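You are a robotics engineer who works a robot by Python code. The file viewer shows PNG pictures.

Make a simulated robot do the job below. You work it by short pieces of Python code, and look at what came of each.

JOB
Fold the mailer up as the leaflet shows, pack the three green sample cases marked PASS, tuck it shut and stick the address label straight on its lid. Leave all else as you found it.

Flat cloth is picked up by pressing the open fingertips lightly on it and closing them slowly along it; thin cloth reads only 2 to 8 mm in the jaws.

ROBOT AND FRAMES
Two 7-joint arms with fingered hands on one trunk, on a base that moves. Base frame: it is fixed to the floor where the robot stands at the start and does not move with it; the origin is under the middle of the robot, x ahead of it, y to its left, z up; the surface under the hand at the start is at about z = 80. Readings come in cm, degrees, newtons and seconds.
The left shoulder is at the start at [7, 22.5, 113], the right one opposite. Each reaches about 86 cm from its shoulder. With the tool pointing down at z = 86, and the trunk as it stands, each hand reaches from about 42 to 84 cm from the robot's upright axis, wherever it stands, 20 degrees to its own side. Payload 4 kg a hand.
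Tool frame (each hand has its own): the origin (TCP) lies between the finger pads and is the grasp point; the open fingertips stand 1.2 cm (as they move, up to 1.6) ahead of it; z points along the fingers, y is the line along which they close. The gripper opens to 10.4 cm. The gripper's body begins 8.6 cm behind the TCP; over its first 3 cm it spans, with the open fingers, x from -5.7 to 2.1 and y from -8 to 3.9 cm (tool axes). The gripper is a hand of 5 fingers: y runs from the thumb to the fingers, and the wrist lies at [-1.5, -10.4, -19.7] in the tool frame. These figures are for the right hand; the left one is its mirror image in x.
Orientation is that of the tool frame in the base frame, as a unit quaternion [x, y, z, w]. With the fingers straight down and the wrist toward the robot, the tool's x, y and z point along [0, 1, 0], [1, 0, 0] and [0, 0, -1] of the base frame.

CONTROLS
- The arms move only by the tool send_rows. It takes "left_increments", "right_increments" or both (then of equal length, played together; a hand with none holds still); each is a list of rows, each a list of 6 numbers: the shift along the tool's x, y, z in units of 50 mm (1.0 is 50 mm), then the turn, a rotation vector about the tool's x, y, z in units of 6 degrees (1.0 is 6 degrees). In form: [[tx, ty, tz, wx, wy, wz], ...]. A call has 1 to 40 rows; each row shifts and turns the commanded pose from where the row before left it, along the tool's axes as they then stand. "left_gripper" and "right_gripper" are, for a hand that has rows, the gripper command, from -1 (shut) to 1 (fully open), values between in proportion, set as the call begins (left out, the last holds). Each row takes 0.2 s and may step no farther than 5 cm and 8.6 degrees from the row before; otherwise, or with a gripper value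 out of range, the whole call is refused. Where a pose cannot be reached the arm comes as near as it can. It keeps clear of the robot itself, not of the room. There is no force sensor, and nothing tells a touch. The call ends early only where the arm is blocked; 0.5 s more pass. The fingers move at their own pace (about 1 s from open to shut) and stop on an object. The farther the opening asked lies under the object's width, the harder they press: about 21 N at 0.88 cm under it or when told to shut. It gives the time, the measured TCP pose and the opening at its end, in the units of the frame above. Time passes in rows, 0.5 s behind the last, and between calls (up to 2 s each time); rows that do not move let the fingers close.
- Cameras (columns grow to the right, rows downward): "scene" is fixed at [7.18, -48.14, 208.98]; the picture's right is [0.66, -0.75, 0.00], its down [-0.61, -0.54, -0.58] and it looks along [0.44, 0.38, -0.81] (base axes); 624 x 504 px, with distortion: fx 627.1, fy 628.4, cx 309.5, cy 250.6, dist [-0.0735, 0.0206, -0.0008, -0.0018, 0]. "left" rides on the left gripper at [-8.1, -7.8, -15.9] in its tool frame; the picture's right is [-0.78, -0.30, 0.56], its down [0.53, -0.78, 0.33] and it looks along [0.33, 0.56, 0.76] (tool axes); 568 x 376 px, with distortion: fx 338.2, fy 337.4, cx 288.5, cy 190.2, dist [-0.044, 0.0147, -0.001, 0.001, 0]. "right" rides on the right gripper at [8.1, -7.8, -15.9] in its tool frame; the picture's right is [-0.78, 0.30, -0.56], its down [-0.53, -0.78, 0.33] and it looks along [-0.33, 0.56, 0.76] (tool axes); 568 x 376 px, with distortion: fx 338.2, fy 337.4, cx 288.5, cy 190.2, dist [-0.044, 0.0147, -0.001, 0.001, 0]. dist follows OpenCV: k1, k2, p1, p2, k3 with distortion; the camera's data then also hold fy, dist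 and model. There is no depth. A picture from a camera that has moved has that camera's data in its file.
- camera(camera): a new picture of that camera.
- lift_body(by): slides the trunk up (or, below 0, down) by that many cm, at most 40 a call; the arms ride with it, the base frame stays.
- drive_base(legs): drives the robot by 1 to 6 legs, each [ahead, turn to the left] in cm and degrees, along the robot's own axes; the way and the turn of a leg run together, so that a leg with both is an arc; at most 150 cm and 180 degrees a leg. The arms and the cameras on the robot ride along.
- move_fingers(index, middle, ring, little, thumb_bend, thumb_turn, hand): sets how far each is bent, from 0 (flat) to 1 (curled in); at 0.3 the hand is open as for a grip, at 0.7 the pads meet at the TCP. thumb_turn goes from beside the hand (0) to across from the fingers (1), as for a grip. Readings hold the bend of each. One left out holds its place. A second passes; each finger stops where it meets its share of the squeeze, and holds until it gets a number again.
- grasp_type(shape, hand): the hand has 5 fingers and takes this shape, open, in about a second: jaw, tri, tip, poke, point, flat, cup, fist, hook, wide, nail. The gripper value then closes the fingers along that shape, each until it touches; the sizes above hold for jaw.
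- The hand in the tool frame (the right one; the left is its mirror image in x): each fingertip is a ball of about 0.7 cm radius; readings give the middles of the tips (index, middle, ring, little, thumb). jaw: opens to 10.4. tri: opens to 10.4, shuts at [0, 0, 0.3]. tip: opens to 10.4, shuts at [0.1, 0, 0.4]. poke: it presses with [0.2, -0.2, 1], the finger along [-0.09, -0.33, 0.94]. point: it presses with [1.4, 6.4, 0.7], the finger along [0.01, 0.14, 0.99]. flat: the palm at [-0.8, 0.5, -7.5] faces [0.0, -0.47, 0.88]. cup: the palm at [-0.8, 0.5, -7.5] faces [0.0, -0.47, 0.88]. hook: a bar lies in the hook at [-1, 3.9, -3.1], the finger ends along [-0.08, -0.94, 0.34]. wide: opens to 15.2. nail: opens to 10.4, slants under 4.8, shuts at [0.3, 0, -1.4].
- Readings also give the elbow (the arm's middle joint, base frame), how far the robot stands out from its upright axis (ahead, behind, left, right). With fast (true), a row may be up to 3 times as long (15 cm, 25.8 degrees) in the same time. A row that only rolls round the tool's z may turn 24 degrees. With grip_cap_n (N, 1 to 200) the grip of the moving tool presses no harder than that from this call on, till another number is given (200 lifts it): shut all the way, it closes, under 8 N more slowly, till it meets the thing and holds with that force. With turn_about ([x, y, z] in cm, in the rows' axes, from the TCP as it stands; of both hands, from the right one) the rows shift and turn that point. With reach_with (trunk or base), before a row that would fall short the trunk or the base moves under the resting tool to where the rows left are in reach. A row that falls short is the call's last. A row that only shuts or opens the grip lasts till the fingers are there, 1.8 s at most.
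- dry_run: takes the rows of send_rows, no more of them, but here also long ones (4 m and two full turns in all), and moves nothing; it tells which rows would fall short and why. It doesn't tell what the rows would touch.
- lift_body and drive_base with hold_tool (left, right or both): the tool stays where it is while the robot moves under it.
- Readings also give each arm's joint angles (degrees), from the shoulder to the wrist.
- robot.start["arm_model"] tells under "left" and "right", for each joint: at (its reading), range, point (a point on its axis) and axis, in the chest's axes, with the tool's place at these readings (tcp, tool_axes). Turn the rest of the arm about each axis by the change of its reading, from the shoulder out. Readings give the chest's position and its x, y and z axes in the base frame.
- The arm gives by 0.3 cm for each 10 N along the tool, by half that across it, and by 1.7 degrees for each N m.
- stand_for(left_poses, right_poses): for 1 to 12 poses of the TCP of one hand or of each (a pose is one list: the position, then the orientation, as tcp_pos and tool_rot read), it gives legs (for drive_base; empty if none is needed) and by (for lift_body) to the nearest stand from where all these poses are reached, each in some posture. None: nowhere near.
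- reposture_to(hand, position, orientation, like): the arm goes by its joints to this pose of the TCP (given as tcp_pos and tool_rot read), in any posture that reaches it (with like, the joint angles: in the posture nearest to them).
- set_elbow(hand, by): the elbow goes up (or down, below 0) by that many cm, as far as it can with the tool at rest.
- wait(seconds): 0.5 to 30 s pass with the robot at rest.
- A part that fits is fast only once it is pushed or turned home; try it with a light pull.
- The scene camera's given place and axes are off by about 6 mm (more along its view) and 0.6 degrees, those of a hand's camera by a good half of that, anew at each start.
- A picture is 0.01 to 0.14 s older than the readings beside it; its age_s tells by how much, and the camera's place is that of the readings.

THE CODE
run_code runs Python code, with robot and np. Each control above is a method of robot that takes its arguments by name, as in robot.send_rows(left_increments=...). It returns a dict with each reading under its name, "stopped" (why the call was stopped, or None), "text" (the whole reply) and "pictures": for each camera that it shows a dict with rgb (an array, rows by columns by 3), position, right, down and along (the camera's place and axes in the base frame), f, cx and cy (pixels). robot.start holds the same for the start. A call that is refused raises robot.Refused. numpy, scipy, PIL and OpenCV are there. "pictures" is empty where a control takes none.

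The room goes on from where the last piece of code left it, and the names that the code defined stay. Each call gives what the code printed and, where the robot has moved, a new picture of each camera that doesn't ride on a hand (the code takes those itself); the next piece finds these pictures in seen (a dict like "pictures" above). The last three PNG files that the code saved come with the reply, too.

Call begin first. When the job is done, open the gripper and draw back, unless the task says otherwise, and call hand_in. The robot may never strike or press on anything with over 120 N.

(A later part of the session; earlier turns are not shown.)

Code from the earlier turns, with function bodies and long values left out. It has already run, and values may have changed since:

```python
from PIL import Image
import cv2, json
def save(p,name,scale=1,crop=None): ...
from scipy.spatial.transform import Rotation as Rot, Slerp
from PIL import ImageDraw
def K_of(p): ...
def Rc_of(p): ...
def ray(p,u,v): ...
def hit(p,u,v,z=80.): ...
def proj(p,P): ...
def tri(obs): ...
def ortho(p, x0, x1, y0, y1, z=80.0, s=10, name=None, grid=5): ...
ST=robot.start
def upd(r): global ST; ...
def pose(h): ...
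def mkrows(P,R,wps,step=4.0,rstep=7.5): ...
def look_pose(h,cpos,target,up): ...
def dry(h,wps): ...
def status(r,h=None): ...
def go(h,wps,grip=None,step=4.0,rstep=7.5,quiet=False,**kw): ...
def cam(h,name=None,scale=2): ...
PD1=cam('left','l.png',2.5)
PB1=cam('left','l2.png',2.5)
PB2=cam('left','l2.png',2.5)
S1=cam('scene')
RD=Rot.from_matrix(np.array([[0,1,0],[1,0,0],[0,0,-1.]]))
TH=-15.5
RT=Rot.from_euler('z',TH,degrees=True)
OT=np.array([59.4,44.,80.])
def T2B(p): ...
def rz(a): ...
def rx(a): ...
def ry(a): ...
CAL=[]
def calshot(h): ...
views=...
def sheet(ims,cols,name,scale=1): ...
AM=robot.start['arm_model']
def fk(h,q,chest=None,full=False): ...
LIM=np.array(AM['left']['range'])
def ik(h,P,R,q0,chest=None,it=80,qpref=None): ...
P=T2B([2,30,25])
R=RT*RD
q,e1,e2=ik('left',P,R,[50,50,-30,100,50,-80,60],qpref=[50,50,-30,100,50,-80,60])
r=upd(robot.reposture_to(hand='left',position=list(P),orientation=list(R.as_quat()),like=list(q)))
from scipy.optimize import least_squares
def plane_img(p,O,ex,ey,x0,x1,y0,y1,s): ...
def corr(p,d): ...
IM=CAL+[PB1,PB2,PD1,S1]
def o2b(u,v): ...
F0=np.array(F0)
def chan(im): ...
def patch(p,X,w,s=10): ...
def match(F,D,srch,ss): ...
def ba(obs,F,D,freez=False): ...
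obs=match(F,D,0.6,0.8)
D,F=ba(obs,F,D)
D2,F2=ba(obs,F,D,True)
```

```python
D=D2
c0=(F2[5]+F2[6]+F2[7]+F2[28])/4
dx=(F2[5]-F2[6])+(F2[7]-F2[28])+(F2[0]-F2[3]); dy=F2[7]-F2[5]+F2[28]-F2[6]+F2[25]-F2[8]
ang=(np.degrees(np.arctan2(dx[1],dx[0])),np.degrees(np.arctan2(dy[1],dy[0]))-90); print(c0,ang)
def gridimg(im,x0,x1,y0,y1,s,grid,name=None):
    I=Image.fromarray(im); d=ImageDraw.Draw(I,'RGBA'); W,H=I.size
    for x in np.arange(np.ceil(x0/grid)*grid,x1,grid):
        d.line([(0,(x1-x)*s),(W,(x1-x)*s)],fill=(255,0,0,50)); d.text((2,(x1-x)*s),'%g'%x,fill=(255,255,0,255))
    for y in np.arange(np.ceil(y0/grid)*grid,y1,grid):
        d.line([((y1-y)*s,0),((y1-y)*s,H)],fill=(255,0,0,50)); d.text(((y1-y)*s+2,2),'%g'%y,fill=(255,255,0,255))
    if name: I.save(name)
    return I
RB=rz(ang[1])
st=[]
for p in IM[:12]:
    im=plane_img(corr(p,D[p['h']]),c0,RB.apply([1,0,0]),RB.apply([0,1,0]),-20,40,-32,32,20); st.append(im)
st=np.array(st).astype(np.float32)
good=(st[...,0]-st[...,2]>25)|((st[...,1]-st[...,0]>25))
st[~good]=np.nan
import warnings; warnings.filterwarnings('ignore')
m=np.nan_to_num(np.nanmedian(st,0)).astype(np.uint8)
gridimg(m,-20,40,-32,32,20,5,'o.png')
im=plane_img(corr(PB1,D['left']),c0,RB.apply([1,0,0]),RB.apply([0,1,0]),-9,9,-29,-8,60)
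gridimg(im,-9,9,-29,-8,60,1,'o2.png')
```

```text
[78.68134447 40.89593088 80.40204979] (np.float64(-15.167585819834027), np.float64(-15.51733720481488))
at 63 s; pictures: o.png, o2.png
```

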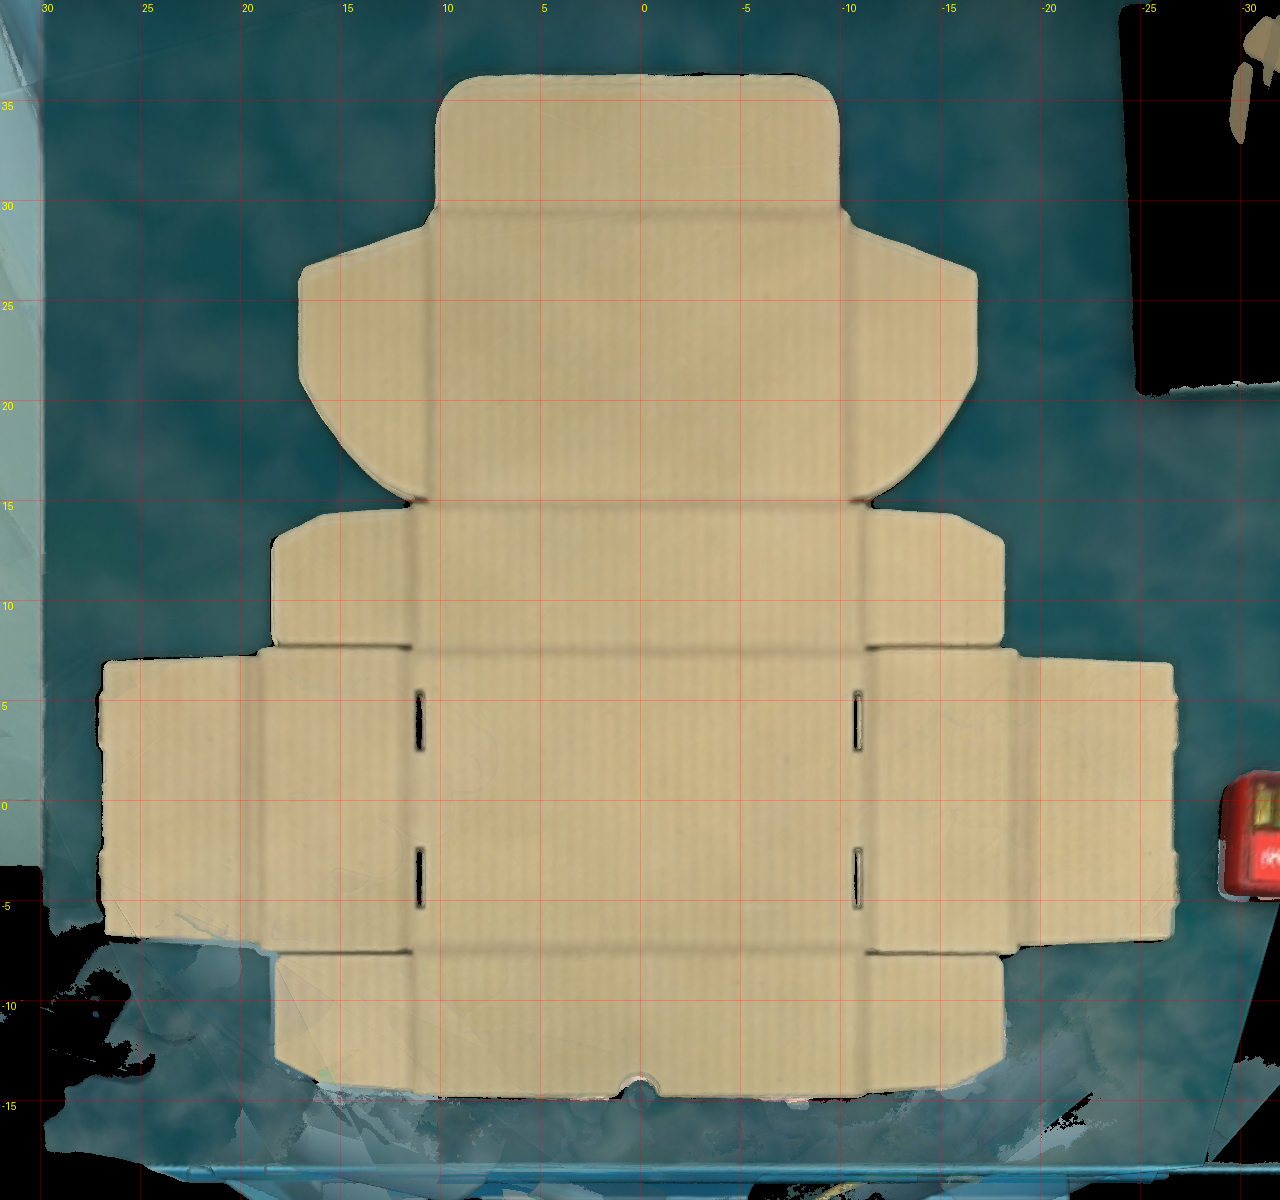

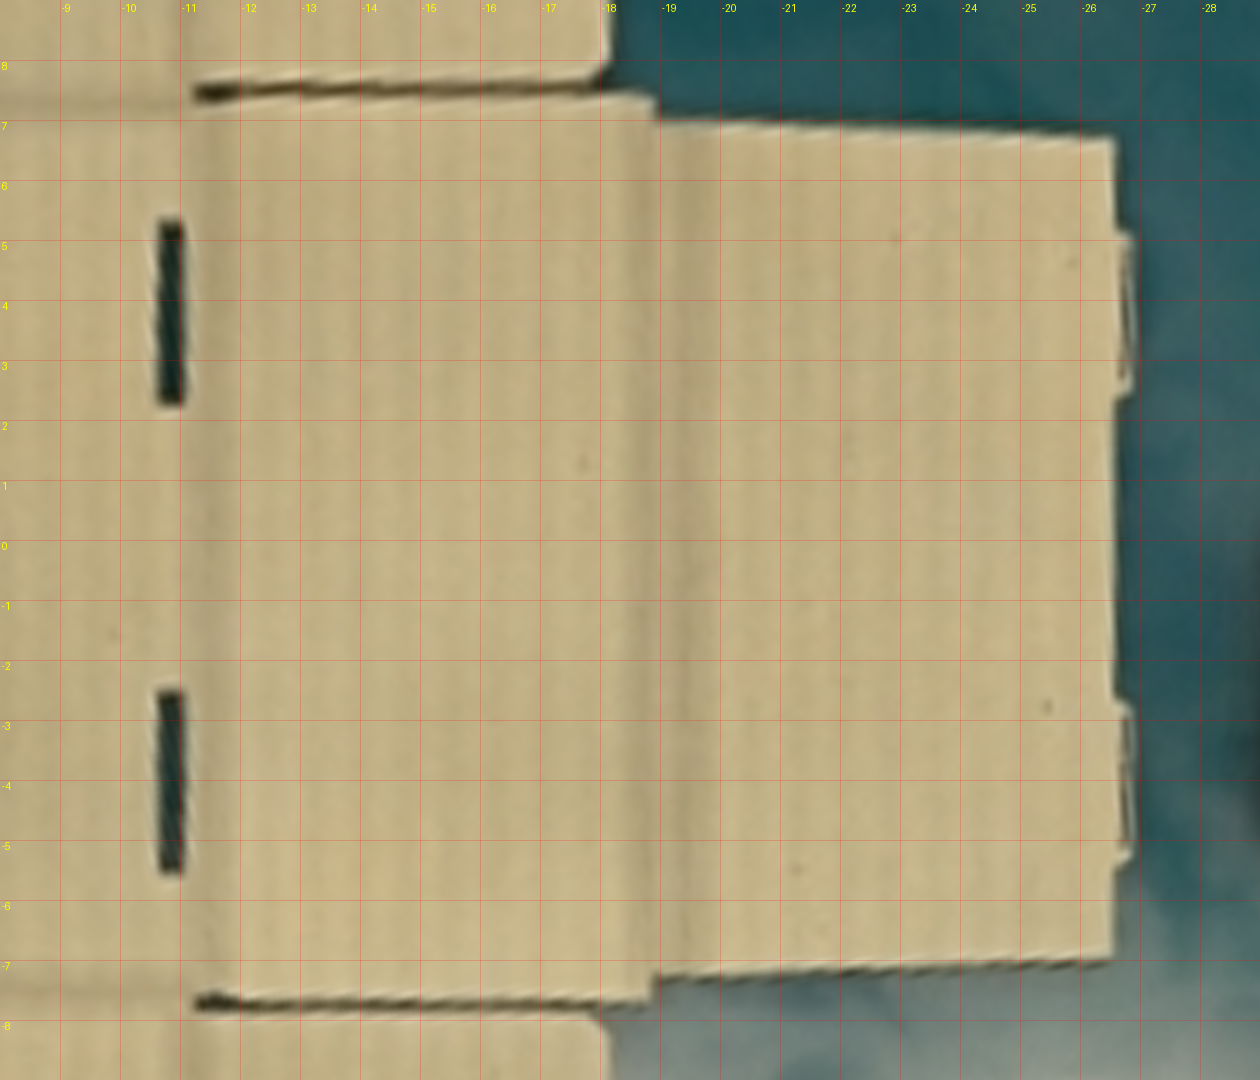

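```python
RT=rz(-15.45); OT=c0+RT.apply([-18.2,0.1,0]); OT[2]=80.22
def B2T(p): return RT.inv().apply(np.array(p,float)-OT)
def tp(h):
    P,R=pose(h); return B2T(P),RT.inv()*R
def toT(p,h):
    q=corr(p,D[h]); q['position']=B2T(q['position'])
    for k in ('right','down','along'): q[k]=RT.inv().apply(q[k])
    q['h']=h; q['raw']=p; return q
def camT(h): return toT(cam(h),h)
def chestT(): return B2T(ST['chest position']),RT.inv().as_matrix()@np.array(ST['chest axes']).T
def tips(h):
    P,R=tp(h); return P+R.apply(np.array(ST[h+'_fingertips']))
def stat(h):
    P,R=tp(h); print(h,'P',P.round(2),'open',ST[h+'_opening'],'bend',ST[h+'_bend'],'J',np.round(ST[h+'_joint angles']).astype(int).tolist())
class Halt(Exception): pass
def mv(h=None,wps=None,grip=None,step=4.0,rstep=7.5,check=True,quiet=False,left=None,right=None,gl=None,gr=None,**kw):
    W={}
    if h: W[h]=wps
    if left is not None: W['left']=left
    if right is not None: W['right']=right
    G={'left':gl,'right':gr}
    if h and grip is not None: G[h]=grip
    rows={k:mkrows(*tp(k),w,step,rstep) for k,w in W.items()}
    n=max(len(x) for x in rows.values())
    for k in rows: rows[k]+= [[0.]*6]*(n-len(rows[k]))
    if check:
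        t=robot.dry_run(**{k+'_increments':v[:40] for k,v in rows.items()})['text']
        if 'every row is in reach' not in t: print(t); raise Halt('dry run')
    for i in range(0,n,40):
        if i>0:
            # re-anchor on the measured pose
            pass
        a={k+'_increments':v[i:i+40] for k,v in rows.items()}
        for k in rows:
            if G[k] is not None and i==0: a[k+'_gripper']=G[k]
        r=upd(robot.send_rows(**a,**kw))
        if r['stopped']: print('STOPPED',r['stopped']); break
    bad=bool(r['stopped'])
    for k,w in W.items():
        P,R=tp(k); e=P-w[-1][0]; er=np.degrees((R.inv()*w[-1][1]).magnitude())
        if np.linalg.norm(e)>1.2 or er>3: bad=True
        if not quiet or bad: stat(k); print('   err',e.round(2),round(er,2))
    if bad: raise Halt('short')
    return r
def fingers(h,**kw): return upd(robot.move_fingers(hand=h,**kw))
def shape(h,s): return upd(robot.grasp_type(shape=s,hand=h))
def grip(h,g,**kw): return upd(robot.send_rows(**{h+'_increments':[[0.]*6],h+'_gripper':g},**kw))
mv('right',[([2,-22,25],RD)])
FT={}
for b in (0,0.1,0.2,0.3,0.4,0.5,0.6,0.7,0.8,0.9,1.0):
    r=fingers('right',index=b,middle=b,ring=b,little=b,thumb_bend=0,thumb_turn=0); FT[b]=(r['right_bend'],r['right_fingertips']); print(b,*FT[b])
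r=fingers('right',index=0,middle=0,ring=0,little=0)
TT={}
for t in (0,0.33,0.66,1):
  for b in (0,0.3,0.5,0.7,1.0):
    r=fingers('right',thumb_bend=b,thumb_turn=t); TT[t,b]=(r['right_bend'][4:],r['right_fingertips'][4]); print(t,b,*TT[t,b])
```

```text
right P [  1.91 -22.    24.97] open 10.4 bend [0.3, 0.3, 0.3, 0.3, 0.3, 0.97] J [42, 48, -26, 128, 44, -103, 46]
   err [-0.09  0.   -0.03] 0.18
0 [0.23, 0.09, 0.02, 0.18, 0.0, 0.76] [[0.9, 6.66, -0.09], [-1.04, 9.42, -1.06], [-3.34, 9.45, -2.18], [-4.91, 6.45, -2.54], [3.74, -7.85, -1.41]]
0.1 [0.09, 0.1, 0.1, 0.1, 0.03, 0.49] [[0.99, 8.62, -1.28], [-1.01, 9.18, -0.84], [-2.95, 8.6, -1.22], [-5.06, 7.05, -3.06], [7.09, -7.46, -3.05]]
0.2 [0.2, 0.2, 0.2, 0.21, 0.12, 0.18] [[0.8, 7.2, -0.34], [-1.06, 7.58, 0.14], [-2.89, 7.39, -0.61], [-4.63, 6.4, -2.43], [10.04, -5.55, -6.29]]
0.3 [0.31, 0.3, 0.3, 0.29, 0.0, 0.05] [[0.6, 5.75, 0.33], [-1.14, 5.94, 0.46], [-2.79, 6.02, -0.01], [-4.38, 5.72, -1.87], [10.77, -4.56, -8.87]]
0.4 [0.31, 0.4, 0.4, 0.39, 0.0, 0.01] [[0.61, 5.61, 0.27], [-1.11, 4.76, 0.36], [-2.79, 4.75, 0.02], [-4.26, 4.78, -1.5], [10.66, -4.74, -9.03]]
0.5 [0.34, 0.5, 0.5, 0.42, 0.0, 0.01] [[0.69, 5.25, 0.53], [-1.07, 3.46, 0.4], [-2.75, 3.33, -0.03], [-4.45, 4.52, -1.22], [10.66, -4.74, -9.03]]
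0.6 [0.5, 0.59, 0.6, 0.45, 0.0, 0.01] [[0.68, 3.08, 0.76], [-1.02, 2.08, 0.43], [-2.84, 2.01, -0.06], [-4.4, 3.99, -1.26], [10.66, -4.74, -9.03]]
0.7 [0.7, 0.7, 0.7, 0.54, 0.0, 0.01] [[0.63, 0.68, 0.36], [-1.1, 0.7, 0.39], [-2.72, 0.76, 0.03], [-4.25, 2.59, -0.91], [10.66, -4.74, -9.03]]
0.8 [0.77, 0.78, 0.78, 0.59, 0.0, 0.01] [[0.52, -0.78, -0.65], [-0.96, -0.74, -1.09], [-2.56, -1.0, -1.47], [-4.19, 1.8, -0.88], [10.66, -4.74, -9.03]]
0.9 [0.83, 0.87, 0.87, 0.69, 0.0, 0.01] [[0.41, -1.56, -2.14], [-0.91, -1.61, -3.21], [-2.26, -1.94, -3.6], [-4.09, 0.7, -0.99], [10.66, -4.74, -9.03]]
1.0 [0.89, 0.96, 0.96, 0.72, 0.0, 0.01] [[0.48, -1.87, -3.62], [-0.83, -1.33, -5.09], [-2.47, -1.67, -5.64], [-4.0, -0.01, -1.17], [10.66, -4.74, -9.03]]
0 0 [0.0, 0.01] [10.66, -4.74, -9.03]
0 0.3 [0.34, 0.03] [10.82, -3.0, -7.96]
0 0.5 [0.4, 0.09] [9.97, -0.42, -7.44]
0 0.7 [0.34, 0.1] [9.46, 1.48, -6.92]
0 1.0 [0.9, 0.2] [6.48, 4.01, -5.38]
0.33 0 [0.25, 0.29] [9.0, -4.78, -3.92]
0.33 0.3 [0.29, 0.32] [8.86, -4.95, -3.91]
0.33 0.5 [0.45, 0.29] [8.32, -2.55, -3.29]
0.33 0.7 [0.73, 0.29] [7.44, 0.03, -2.6]
0.33 1.0 [1.0, 0.27] [3.5, 3.92, -4.25]
0.66 0 [0.34, 0.33] [8.4, -3.6, -2.82]
0.66 0.3 [0.3, 0.63] [5.42, -5.86, -1.05]
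0.66 0.5 [0.32, 0.72] [4.96, -5.05, -0.44]
0.66 0.7 [0.33, 0.69] [4.33, -2.02, 0.02]
0.66 1.0 [0.91, 0.43] [3.55, 2.39, -1.71]
1 0 [0.32, 0.49] [6.38, -4.7, -1.3]
1 0.3 [0.33, 0.83] [2.5, -6.0, 0.0]
1 0.5 [0.32, 1.0] [-0.25, -5.05, 0.43]
1 0.7 [0.32, 1.0] [-0.21, -2.05, 0.58]
1 1.0 [0.78, 0.92] [0.43, 1.55, -0.3]
at 103 s; pictures: scene
```

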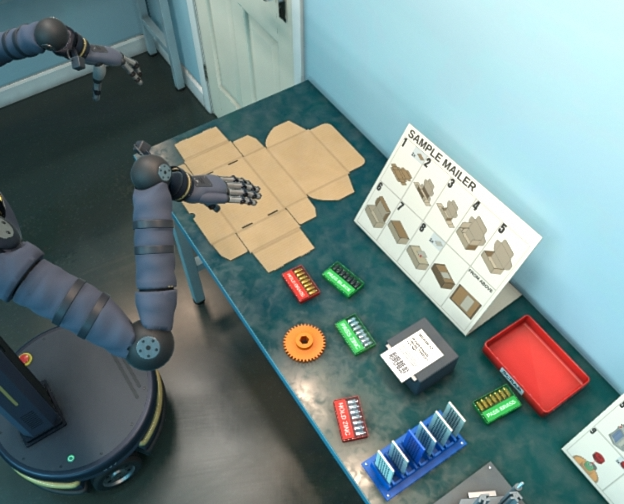

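```python
def lookT(h,c,t,up=(0,0,1)): return look_pose(h,c,t,np.array(up,float))
QN=[45,50,-30,110,45,-85,55]
def ikT(h,P,R,q0=None,chest=None,qpref=None):
    return ik(h,np.array(P,float),R,ST[h+'_joint angles'] if q0 is None else q0,chest or chestT(),qpref=qpref)
shape('right','jaw')
mv('right',[([8,-14,28],RD)])
P,R=lookT('left',[3,24,36],[14,-10,27]); print(P.round(1),ikT('left',P,R))
mv('left',[(P,R)])
HS={}
for s_,g in (('jaw',1),('jaw',-1),('nail',0.0),('nail',-1),('poke',None),('point',None),('flat',None),('wide',1),('hook',None)):
    shape('right',s_); 
    if g is not None: grip('right',g)
    r=upd(robot.wait(seconds=1.5)); p=camT('left'); HS[s_,g]=(p,tp('right'),r['right_fingertips']); print(s_,g,r['right_opening'],r['right_bend'],r['right_fingertips'])
save(HS['jaw',1][0],'l.png',2)
```

```text
right P [  7.81 -14.13  28.03] open 9.84 bend [0.31, 0.3, 0.3, 0.3, 0.33, 0.97] J [59, 33, -40, 114, 40, -106, 49]
   err [-0.19 -0.13  0.03] 0.26
[ 8.1  7.  28. ] (array([ 43.37903636,  17.05879518, -17.86653605,  73.12911201,
       109.68697152, -78.85570151, -31.05826222]), np.float64(2.3898437090739062e-14), np.float64(2.4960401095563985e-14))
left P [ 8.25  6.83 27.81] open 10.34 bend [0.3, 0.3, 0.3, 0.3, 0.3, 0.97] J [45, 21, -24, 73, 116, -75, -33]
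   err [ 0.13 -0.15 -0.21] 0.36
jaw 1 9.84 [0.31, 0.3, 0.3, 0.3, 0.33, 0.97] [[0.63, 5.68, 0.28], [-1.05, 5.91, 0.36], [-2.81, 6.02, -0.02], [-4.24, 5.69, -1.92], [0.04, -5.98, 0.15]]
jaw -1 0.03 [0.62, 0.71, 0.71, 0.71, 0.7, 1.0] [[0.66, 1.73, 0.37], [-1.15, 0.29, 0.44], [-2.81, 0.39, -0.03], [-4.29, 0.61, -1.13], [0.05, -0.54, 0.28]]
nail 0.0 5.15 [0.56, 0.93, 0.95, 0.96, 0.38, 1.0] [[0.1, 3.26, -1.11], [-0.93, -0.32, -4.69], [-2.58, -0.67, -5.57], [-3.73, -0.83, -6.21], [0.01, -3.37, -1.25]]
nail -1 0.84 [0.76, 0.93, 0.95, 0.96, 0.5, 1.0] [[0.43, 0.44, -1.43], [-0.84, -0.32, -4.71], [-2.58, -0.67, -5.57], [-3.66, -0.76, -6.15], [0.24, -1.91, -1.46]]
poke None 0.04 [0.71, 0.93, 0.95, 0.96, 1.0, 1.0] [[0.2, 0.15, 0.33], [-0.9, -0.46, -4.62], [-2.58, -0.69, -5.63], [-3.74, -0.87, -6.12], [0.53, -0.32, -4.09]]
point None 0.04 [0.29, 1.0, 1.0, 1.0, 0.99, 0.87] [[1.38, 6.3, 0.03], [-0.99, -0.69, -5.73], [-2.47, -0.99, -6.27], [-3.71, -1.03, -6.69], [1.89, 3.19, -2.68]]
flat None 9.6 [0.01, 0.0, 0.01, 0.0, 0.7, 0.0] [[1.28, 9.67, -2.52], [-1.08, 10.57, -1.87], [-3.18, 9.78, -2.37], [-5.48, 7.55, -3.69], [4.11, 5.64, -4.75]]
wide 1 15.17 [0.14, 0.16, 0.13, 0.0, 0.0, 1.0] [[0.63, 8.33, -1.36], [-1.11, 8.27, -1.32], [-2.66, 8.42, -1.67], [-4.63, 7.82, -3.8], [0.03, -8.39, -1.63]]
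hook None 4.02 [0.59, 0.52, 0.57, 0.67, 0.78, 0.13] [[0.8, 3.32, -1.61], [-1.1, 3.68, -1.13], [-2.84, 3.25, -1.45], [-4.64, 2.16, -3.01], [4.95, 4.78, -4.14]]
at 146 s; pictures: scene, l.png
```

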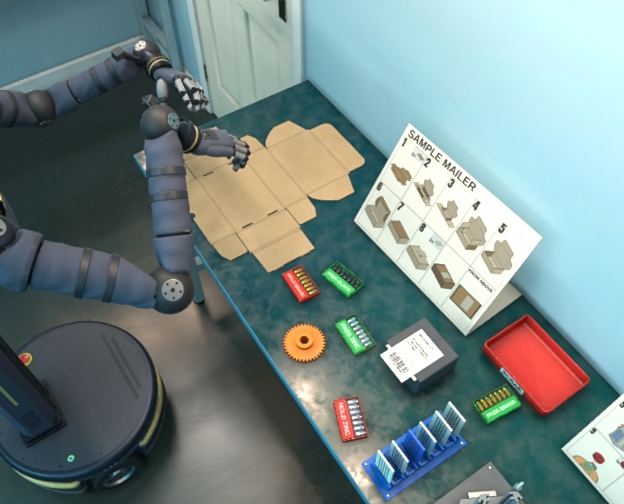

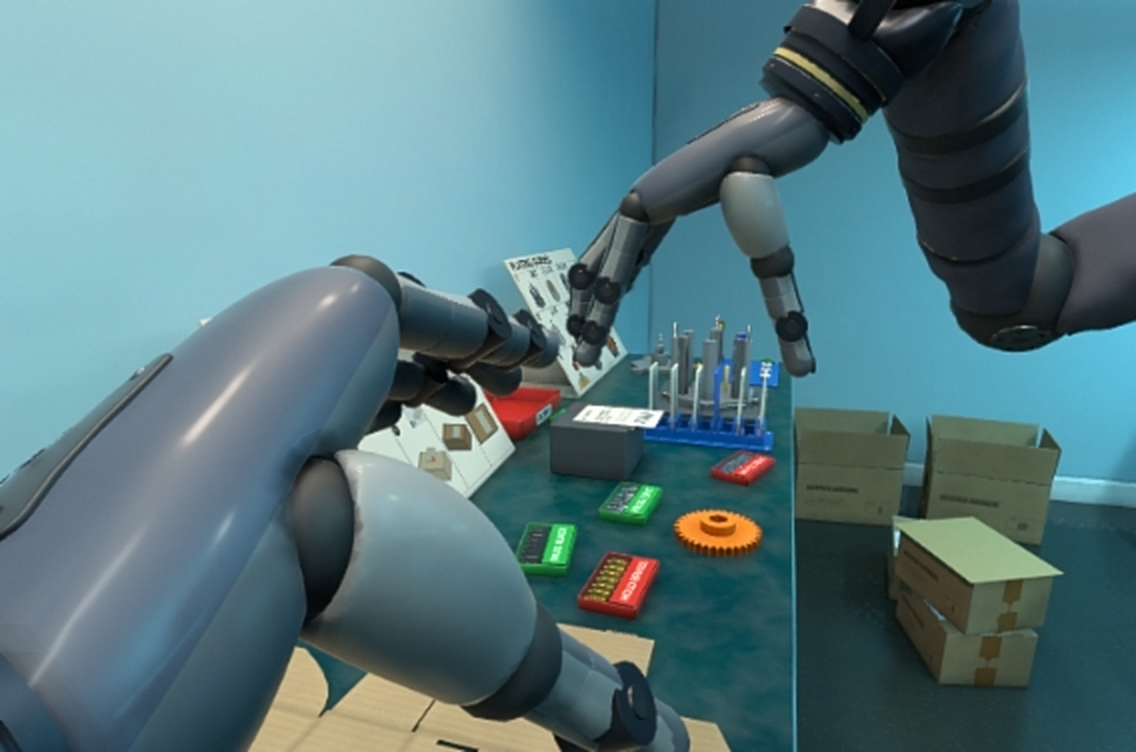

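```python
ims=[]
for k,(p,(P,R),ft) in HS.items():
    # up = -z tool, left = +y tool
    im=plane_img(p,P+R.apply([0.4,0,0]),R.apply([0,0,-1]),R.apply([0,1,0]),-3,20,-12,12,22)
    I=gridimg(im,-3,20,-12,12,22,2); d=ImageDraw.Draw(I); d.text((200,30),str(k),fill=(255,0,0))
    for t in (ft[0],ft[4]):
        u=(12-t[1])*22;v=(20+t[2])*22; d.ellipse([u-15.4,v-15.4,u+15.4,v+15.4],outline=(255,0,0))
    ims.append(I)
sheet(ims,3,'c.png')
```

```text
at 146 s; pictures: c.png
```

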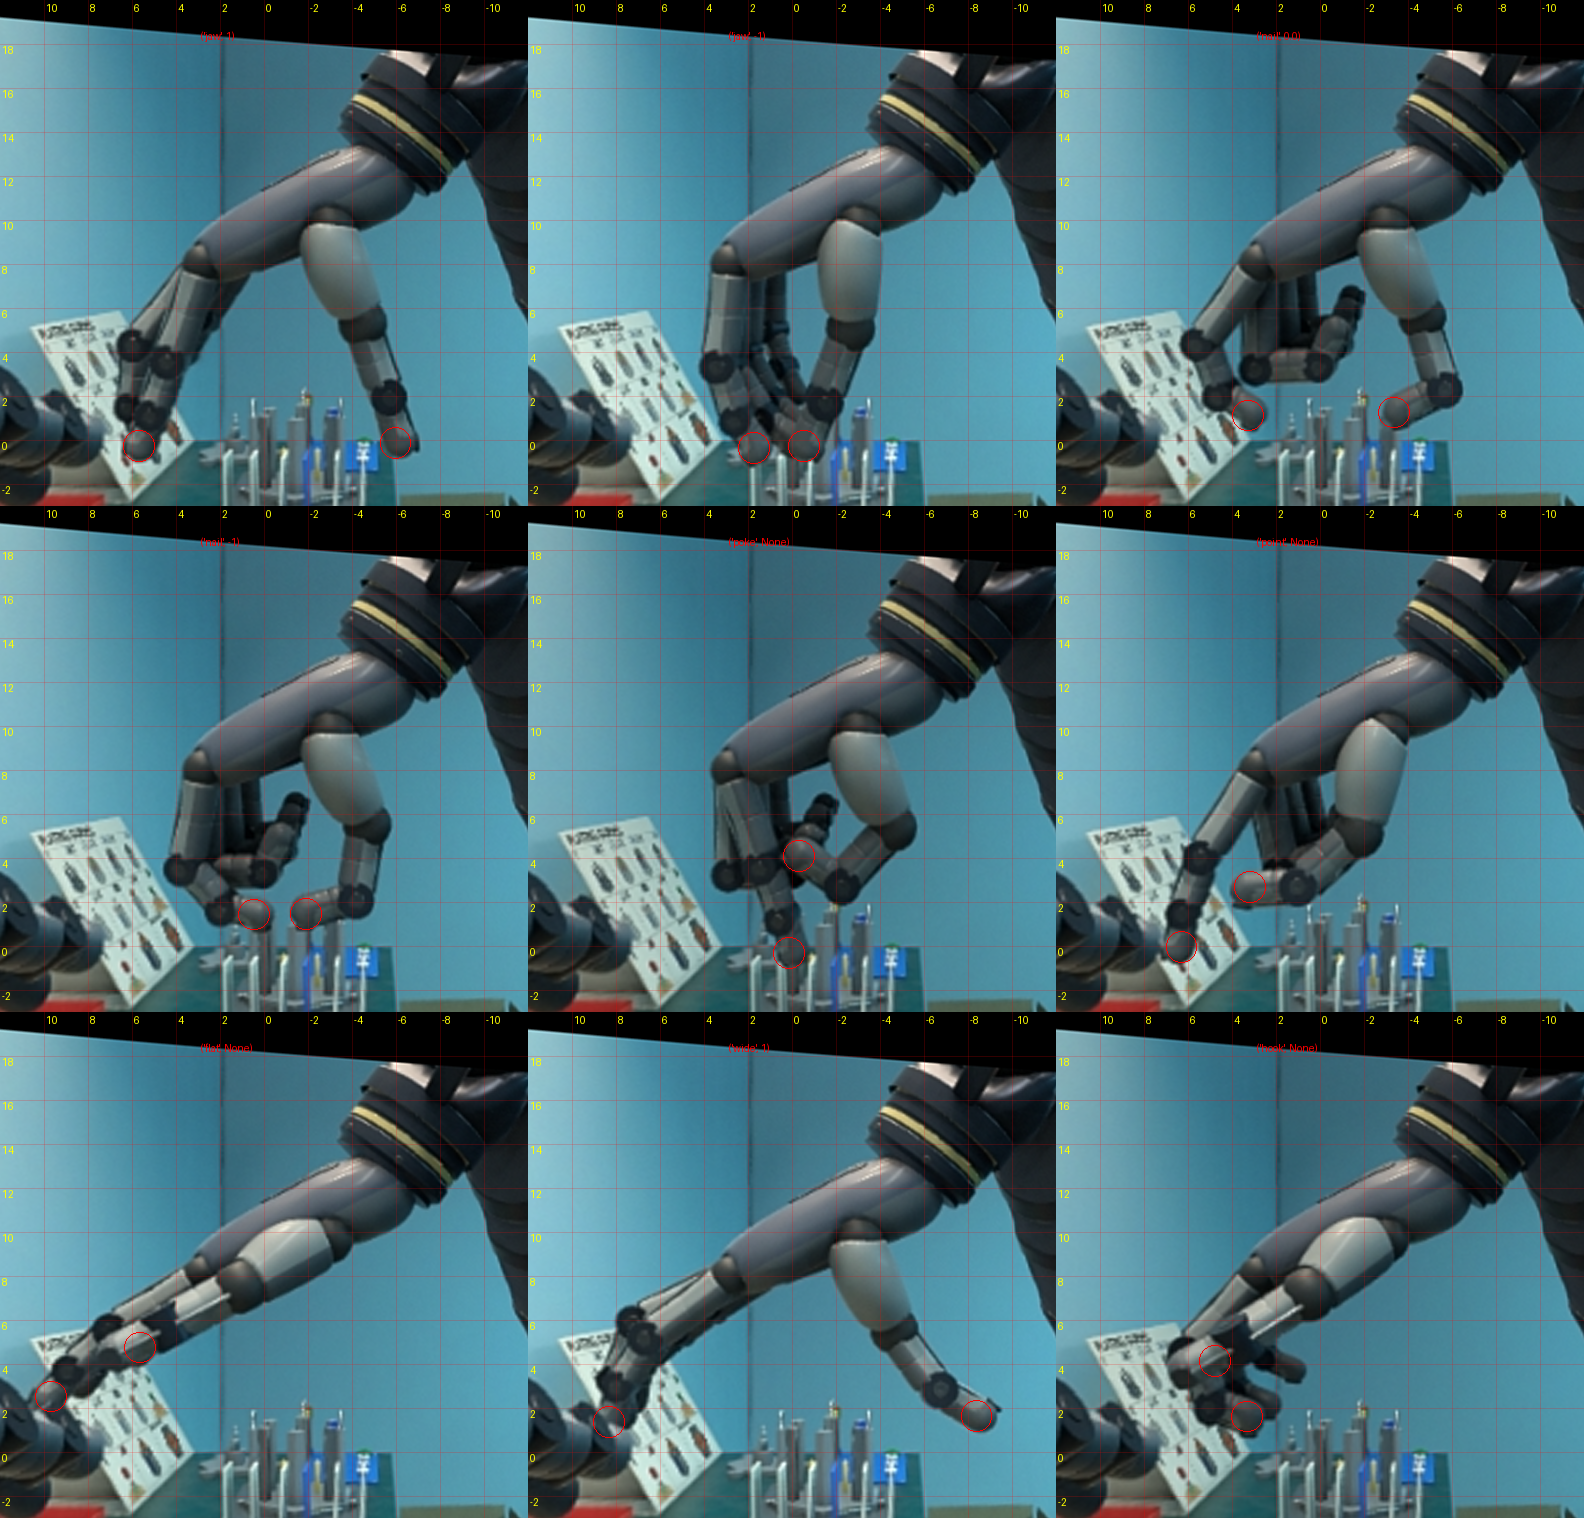

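```python
def mir(pl): return [(x,-y) for x,y in pl]
PAN={}
def addp(n,par,hp,ax,poly): PAN[n]=(par,np.array([*hp,0.]),np.array(ax,float),np.array([(x,y,0.) for x,y in poly]))
addp('base',None,(0,0),(0,0,1),[(-7.4,-11.6),(7.4,-11.6),(7.4,11.6),(-7.4,11.6)])
addp('F','base',(-7.4,0),(0,1,0),[(-7.4,-11.3),(-14.75,-11.3),(-14.75,-1),(-13.75,0),(-14.75,1),(-14.75,11.3),(-7.4,11.3)])
addp('B','base',(7.4,0),(0,-1,0),[(7.4,-11.3),(14.8,-11.3),(14.8,11.3),(7.4,11.3)])
addp('lid','B',(14.8,0),(0,-1,0),[(14.8,-10.5),(29.3,-10.5),(29.3,10.5),(14.8,10.5)])
addp('tuck','lid',(29.3,0),(0,-1,0),[(29.3,-10.1),(34,-10.1),(35.6,-9.4),(36.25,-7.8),(36.25,7.8),(35.6,9.4),(34,10.1),(29.3,10.1)])
for sd,sg in (('L',1),('R',-1)):
    m=(lambda p:p) if sg>0 else mir; ax=(sg,0,0)
    addp('eF'+sd,'F',(0,sg*11.3),ax,m([(-7.7,11.3),(-7.7,18.2),(-12.9,18.2),(-14.25,15.8),(-14.55,11.3)]))
    addp('eB'+sd,'B',(0,sg*11.3),ax,m([(7.7,11.3),(7.7,18.2),(12.95,18.2),(14.25,15.8),(14.55,11.3)]))
    addp('o'+sd,'base',(0,sg*11.6),ax,m([(-7.55,11.6),(-7.55,18.85),(7.55,18.85),(7.55,11.6)]))
    addp('s'+sd,'o'+sd,(0,sg*18.85),ax,m([(-7.2,18.85),(-7.2,19.5),(7.2,19.5),(7.2,18.85)]))
    addp('i'+sd,'s'+sd,(0,sg*19.5),ax,m([(-7.2,19.5),(-6.87,26.65),(6.87,26.65),(7.2,19.5)]))
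    addp('f'+sd,'lid',(0,sg*10.5),ax,m([(15.0,10.5),(15.0,11.3),(16.2,13.3),(18.3,15.2),(21.05,16.95),(26.45,16.95),(28.7,10.5)]))
BX=dict(x=18.2,y=0.,yaw=0.,z=0.12,pitch=0.,roll=0.,**{k:0. for k in PAN if k!='base'})
def frames(b):
    T={'base':((rz(b['yaw'])*ry(b['pitch'])*rx(b['roll'])).as_matrix(),np.array([b['x'],b['y'],b['z']]))}
    for n,(par,hp,ax,_) in PAN.items():
        if par is None: continue
        Rp,tp_=T[par]; Ri=Rot.from_rotvec(ax*np.radians(b[n])).as_matrix()
        T[n]=(Rp@Ri,Rp@(hp-Ri@hp)+tp_)
    return T
def bpt(n,x,y,z=0,b=None,T=None):
    R,t=(T or frames(b or BX))[n]; return R@np.array([x,y,z])+t
SLOTS=[[(sx*2.4,sy*10.9),(sx*5.4,sy*10.9)] for sx in(1,-1) for sy in (1,-1)]
def overlay(p,name=None,scale=2,b=None,crop=None,pts=None,draw=True):
    b=b or BX; T=frames(b); I=Image.fromarray(p['rgb']); ox=oy=0
    if crop: I=I.crop(crop); ox,oy=crop[:2]
    I=I.resize((int(I.width*scale),int(I.height*scale)),Image.LANCZOS); d=ImageDraw.Draw(I,'RGBA')
    def ln(A,B_,col):
        uv=proj(p,np.linspace(A,B_,8)); 
        if (uv>-5e3).all(): d.line([((u-ox+.5)*scale,(v-oy+.5)*scale) for u,v in uv],fill=col)
    if draw:
        for n,(par,hp,ax,poly) in PAN.items():
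            R,t=T[n]; W=poly@R.T+t
            for i in range(len(W)): ln(W[i],W[(i+1)%len(W)],(255,0,0,170))
        for s in SLOTS: ln(bpt('base',*s[0],T=T),bpt('base',*s[1],T=T),(255,255,0,200))
    if pts is not None:
        for u,v in proj(p,pts):
            u=(u-ox+.5)*scale;v=(v-oy+.5)*scale; d.ellipse([u-3,v-3,u+3,v+3],outline=(0,255,255,255))
    if name: I.save(name)
    return I
def fit(obs,free,b=None,apply=True):
    b=dict(b or BX)
    def res(x):
        bb=dict(b); bb.update(zip(free,x)); T=frames(bb)
        return np.concatenate([proj(p,bpt(n,X,Y,T=T))[0]-(np.array([u,v])/s-.5) for p,n,X,Y,u,v,s in obs]+[1e-3*(x-x0)])
    x0=np.array([b[k] for k in free]); s=least_squares(res,x0)
    print({k:round(v,2) for k,v in zip(free,s.x)},'res',s.fun[:2*len(obs)].round(1))
    if apply: BX.update(zip(free,map(float,s.x)))
SC=(130,80,400,300)
def views(hs=('left','right'),scene=True,draw=True):
    global VL,VR,VS
    if scene: VS=camT('scene'); overlay(VS,'s.png',4,crop=SC,draw=draw)
    if 'left' in hs: VL=camT('left'); overlay(VL,'l.png',2,draw=draw)
    if 'right' in hs: VR=camT('right'); overlay(VR,'r.png',2,draw=draw)
shape('right','nail'); grip('right',0.0); shape('left','poke')
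mv(left=[([14,12,18],rz(-50)*RD)],right=[([4,-12,18],rz(0)*RD)])
views()
```

```text
left P [13.87 12.07 18.2 ] open 0.0 bend [0.71, 0.93, 0.95, 0.96, 1.0, 1.0] J [60, 28, -51, 84, 67, -72, -10]
   err [-0.13  0.07  0.2 ] 0.24
right P [  3.91 -12.12  18.04] open 5.22 bend [0.56, 0.93, 0.95, 0.96, 0.38, 1.0] J [45, 35, -46, 121, 29, -99, 56]
   err [-0.09 -0.12  0.04] 0.26
at 153 s; pictures: scene, s.png, l.png, r.png
```

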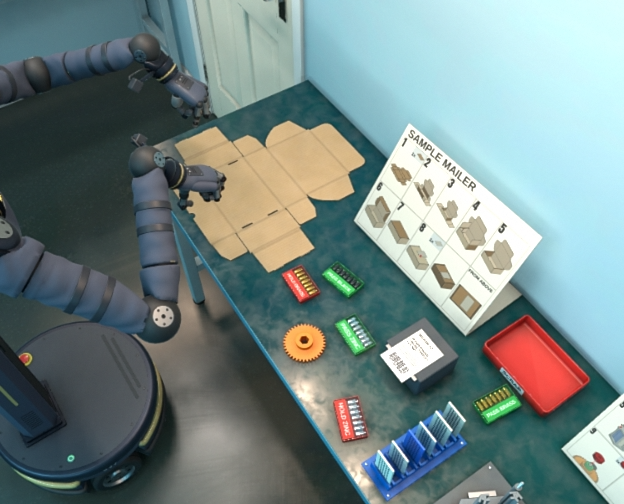

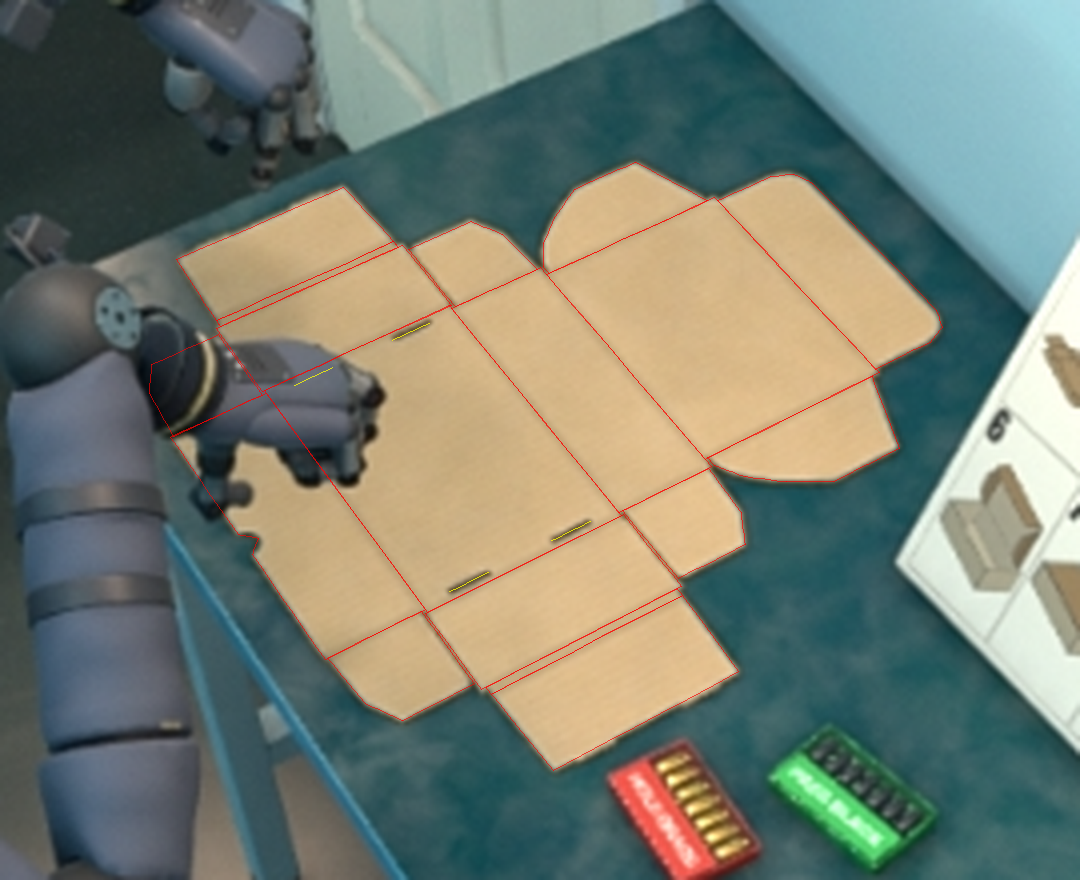

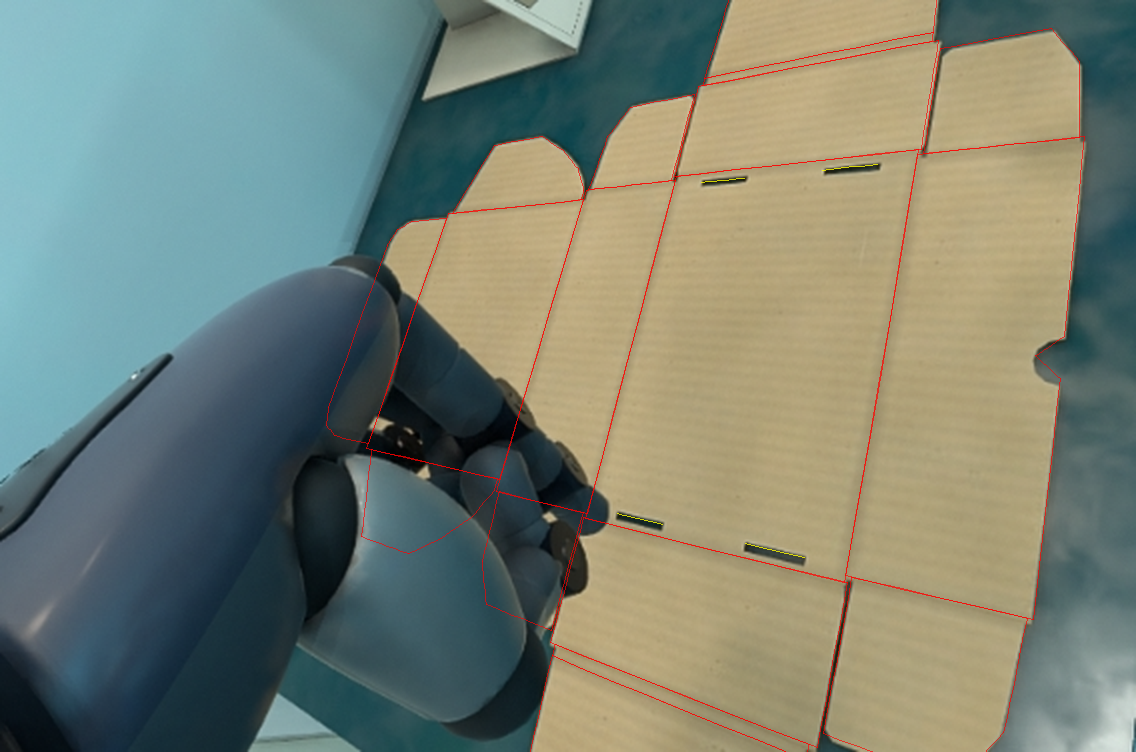

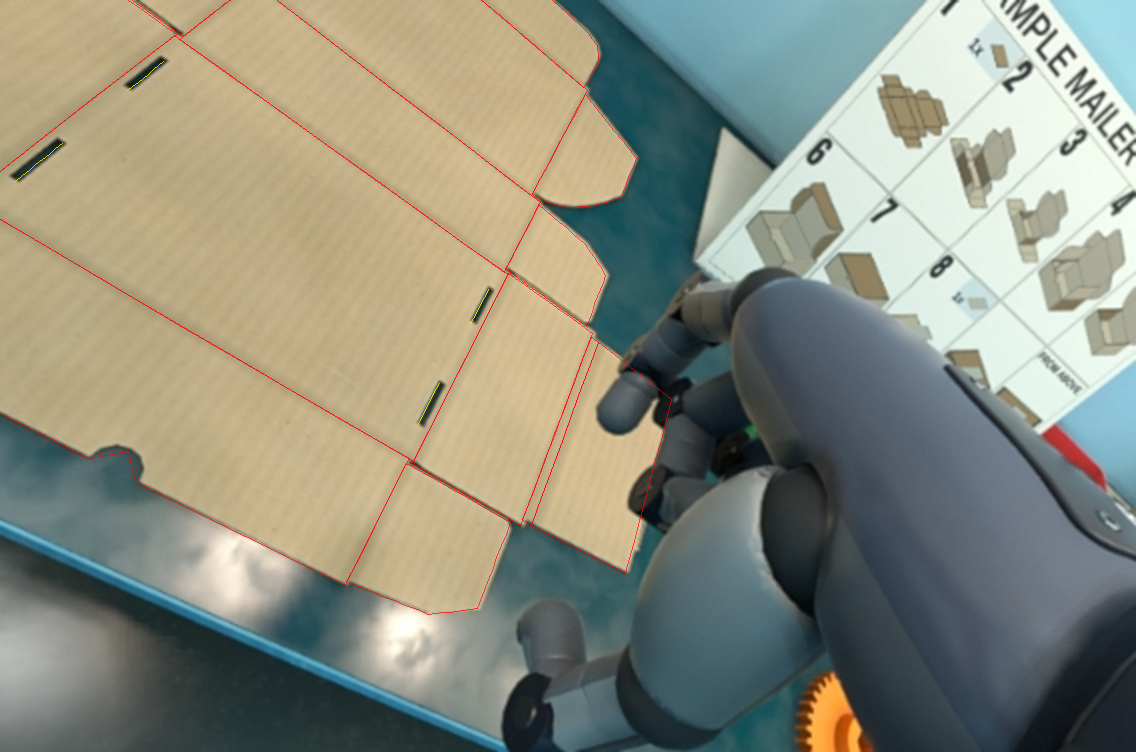

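```python
def at(R,tip,p): return np.array(p,float)-R.apply(tip)
def ftip(h,i): return np.array(ST[h+'_fingertips'][i])
RLh=rz(-70)*RD; TIPL=ftip('left',0); print(TIPL)
mv('left',[(at(RLh,TIPL,[21.5,6,3]),RLh)])
def rel(h,d,n=1,**kw):
    P,R=tp(h); v=R.inv().apply(np.array(d,float))/5/n
    return upd(robot.send_rows(**{h+'_increments':[[*map(float,v),0.,0.,0.]]*n},**kw))
for i in range(2):
    rel('left',[0,0,0]); print(tp('left')[0].round(2),ftip('left',0))
mv('left',[(at(RLh,TIPL,[21.5,6,1.5]),RLh)])
for i in range(9):
    r=rel('left',[0,0,-0.1]); print(i,tp('left')[0].round(2),ftip('left',0),tips('left')[0].round(2),r['stopped'])
```

```text
[-0.18  0.1   0.24]
left hand would fall short: row 5 (row 5: the arm is stretched; short by 0.7 cm and 1.0 degrees; the last pose is in reach with the trunk moved by -5.0 cm; with reach_with the robot looks for a place from which the rows are in reach)
left fingertips at the last pose, as now bent (base frame): [[83.4, 46.0, 83.0], [84.5, 46.5, 88.0], [86.1, 47.0, 88.8], [87.4, 47.2, 89.5], [83.0, 46.3, 87.4]]
Traceback (most recent call last):
  File "code19", line 5, in <module>
    mv('left',[(at(RLh,TIPL,[21.5,6,3]),RLh)])
    ~~^^^^^^^^^^^^^^^^^^^^^^^^^^^^^^^^^^^^^^^^
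  File "code15", line 29, in mv
    if 'every row is in reach' not in t: print(t); raise Halt('dry run')
                                                   ^^^^^^^^^^^^^^^^^^^^^
Halt: dry run
at 153 s; pictures: scene
```

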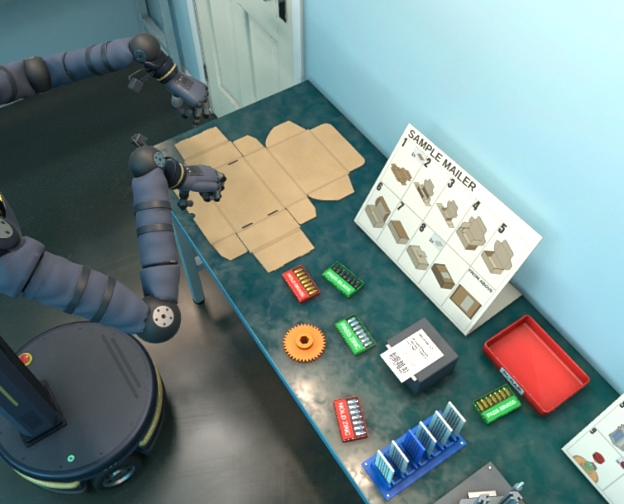

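```python
print(chestT())
def margin(q): return np.minimum(q-LIM[:,0],LIM[:,1]-q).min()
tests=[('left',[21,6,1],rz(-90)*RD),('left',[21,6,1],RD),('right',[6,0,2],RD),('right',[17,-10,3],rz(90)*RD),('right',[17,-24,2],rz(90)*RD),('right',[42,-10,2],rz(90)*RD),('right',[30,-14,2],rz(135)*RD),('left',[45,10,2],rz(-90)*RD)]
for cx in (-42,-36,-31):
  for cz in (33,43,50):
    ch=(np.array([cx,0,cz]),np.eye(3)); out=[]
    for h,P,R in tests:
        q,e1,e2=ik(h,np.array(P,float),R,QN,ch,it=50); el=fk(h,q,ch,True)[2][3]
        out.append('%3d/%3d'%(margin(q),el[2]) if e1<0.1 and e2<0.5 else '   x   ')
    print(cx,cz,out)
```

```text
(array([-47.85477652,   1.16288845,  42.88      ]), array([[ 9.99570054e-01, -2.87206825e-02,  2.19412394e-04],
       [ 2.87206825e-02,  9.99570054e-01, -4.31068599e-05],
       [-2.00000000e-04,  0.00000000e+00,  1.00000000e+00]]))
-42 33 [' 39/ 20', ' 37/ 17', ' 21/ 19', ' 39/ 20', ' 32/ 20', '   x   ', '   x   ', '   x   ']
-42 43 [' 32/ 26', ' 39/ 21', ' 27/ 17', ' 44/ 25', ' 37/ 26', '   x   ', '   x   ', '   x   ']
-42 50 ['   x   ', ' 35/ 26', ' 37/ 21', ' 40/ 30', ' 36/ 31', '   x   ', '   x   ', '   x   ']
-36 33 [' 42/ 18', ' 31/ 17', ' 15/ 20', ' 42/ 19', ' 36/ 20', '   x   ', '   x   ', '   x   ']
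-36 43 [' 43/ 24', ' 40/ 19', ' 21/ 14', ' 47/ 24', ' 41/ 25', '   x   ', '   x   ', '   x   ']
-36 50 [' 37/ 28', ' 40/ 24', ' 33/ 19', ' 49/ 28', ' 44/ 29', '   x   ', '   x   ', '   x   ']
-31 33 [' 44/ 17', ' 27/ 17', '  9/ 20', ' 42/ 18', ' 39/ 19', '   x   ', ' 11/ 25', '   x   ']
-31 43 [' 50/ 22', ' 35/ 18', ' 18/ 11', ' 49/ 23', ' 44/ 25', '   x   ', '   x   ', '   x   ']
-31 50 [' 45/ 27', ' 43/ 22', ' 31/ 18', ' 54/ 28', ' 47/ 29', '   x   ', '   x   ', '   x   ']
at 153 s; pictures: none, as the robot has not moved
```

```python
r=upd(robot.drive_base(legs=[[12,-1.6]])); print(chestT(),r['stopped'])
RLh=rz(-70)*RD; TIPL=ftip('left',0); print(TIPL)
mv('left',[(at(RLh,TIPL,[21.5,6,3]),RLh)])
def rel(h,d,n=1,**kw):
    P,R=tp(h); v=R.inv().apply(np.array(d,float))/5/n
    return upd(robot.send_rows(**{h+'_increments':[[*map(float,v),0.,0.,0.]]*n},**kw))
for i in range(2):
    rel('left',[0,0,0]); print(tp('left')[0].round(2),ftip('left',0))
mv('left',[(at(RLh,TIPL,[21.5,6,1.5]),RLh)])
for i in range(9):
    r=rel('left',[0,0,-0.1]); print(i,tp('left')[0].round(2),ftip('left',0),tips('left')[0].round(2),r['stopped'])
```

```text
(array([-35.87070121,   1.19663378,  42.8       ]), array([[ 9.99956165e-01, -2.96380954e-04,  1.60563335e-03],
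       [ 2.96380954e-04,  9.99956165e-01, -1.78721955e-04],
       [-1.60000000e-03,  1.00000000e-04,  1.00000000e+00]])) None
[-0.18  0.1   0.24]
left P [21.51  6.23  3.15] open 0.0 bend [0.71, 0.93, 0.95, 0.96, 1.0, 1.0] J [48, 23, -56, 76, 70, -61, -35]
   err [-0.12  0.07 -0.09] 0.24
[21.52  6.23  3.16] [-0.18  0.1   0.24]
[21.52  6.24  3.16] [-0.18  0.1   0.24]
left P [21.6   6.1   1.96] open 0.0 bend [0.71, 0.93, 0.95, 0.96, 1.0, 1.0] J [47, 22, -56, 74, 70, -60, -37]
   err [-0.04 -0.05  0.22] 0.35
0 [21.69  6.22  1.77] [-0.18  0.1   0.24] [21.55  6.07  1.53] None
1 [21.81  6.24  1.83] [-0.18  0.1   0.24] [21.68  6.08  1.59] None
2 [21.82  6.25  1.82] [-0.18  0.1   0.24] [21.68  6.09  1.58] None
3 [21.6   6.1   1.55] [-0.18  0.1   0.24] [21.46  5.95  1.31] None
4 [21.61  6.11  1.54] [-0.18  0.1   0.24] [21.47  5.95  1.3 ] None
5 [21.65  6.18  1.37] [-0.18  0.1   0.24] [21.51  6.02  1.13] None
6 [21.61  6.11  1.35] [-0.18  0.1   0.24] [21.47  5.95  1.11] None
7 [21.62  6.11  1.34] [-0.18  0.1   0.24] [21.48  5.95  1.1 ] None
8 [21.65  6.21  1.22] [-0.17  0.02  0.22] [21.5   6.13  1.  ] None
at 161 s; pictures: scene
```

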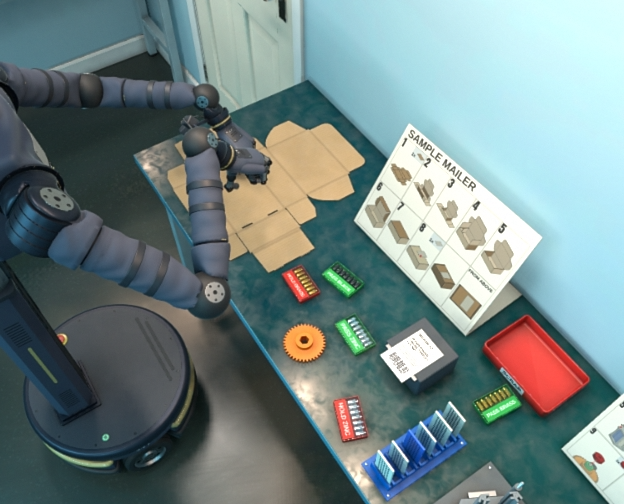

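```python
for i in range(4):
    r=rel('left',[0,0,-0.1]); print(i,tp('left')[0].round(2),ftip('left',0),tips('left')[0].round(2),r['stopped'],r['left_bend'])
print(r['text'])
```

```text
0 [21.67  6.19  1.21] [-0.17  0.02  0.22] [21.52  6.11  0.99] None [0.71, 0.93, 0.95, 0.96, 1.0, 1.0]
1 [21.65  6.03  1.2 ] [-0.17  0.02  0.22] [21.5   5.96  0.98] None [0.71, 0.93, 0.95, 0.96, 1.0, 1.0]
2 [21.66  6.02  1.2 ] [-0.17  0.02  0.22] [21.51  5.94  0.98] None [0.71, 0.93, 0.95, 0.96, 1.0, 1.0]
3 [21.78  6.05  1.17] [-0.17  0.02  0.22] [21.63  5.97  0.95] None [0.72, 0.93, 0.95, 0.96, 1.0, 1.0]
time_s: 162.5
left_tcp_pos: [83.77, 45.87, 81.39]
left_tool_rot: [0.999, 0.038, 0.001, 0.003]
left_opening: 0.0
left_shape: poke
left_bend: [0.72, 0.93, 0.95, 0.96, 1.0, 1.0]
left_fingertips: [[-0.17, 0.02, 0.22], [0.84, -0.4, -4.65], [2.47, -0.69, -5.43], [3.82, -0.93, -6.19], [-0.63, -0.29, -4.12]]
left_joint angles: [46.8, 21.9, -56.0, 72.6, 70.1, -58.8, -37.8]
left_elbow: [65.4, 80.5, 102.46]
right_tcp_pos: [72.24, 28.84, 98.24]
right_tool_rot: [0.804, 0.595, 0.002, 0.002]
right_opening: 5.22
right_shape: nail
right_bend: [0.56, 0.93, 0.95, 0.96, 0.38, 1.0]
right_fingertips: [[0.04, 3.27, -1.01], [-0.91, -0.28, -4.77], [-2.5, -0.72, -5.51], [-3.65, -0.87, -6.24], [-0.03, -3.43, -1.27]]
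right_joint angles: [44.7, 35.4, -46.1, 121.4, 29.3, -99.2, 55.6]
right_elbow: [42.5, 10.6, 104.31]
left joints allow a turn about the tool's z of: [60.0, -150.0]
trunk travel left (down, up): [-72.5, 21.5]
robot x, y, heading: [26.33, 57.13, -15.5]
stands out: [64.5, 27.0, 41.4, 48.2]
chest position: [26.62, 56.71, 122.97]
chest axes: [[0.964, -0.266, 0.0004], [0.266, 0.964, 0.0002], [-0.0004, -0.0001, 1.0]]
at 162 s; pictures: scene
```

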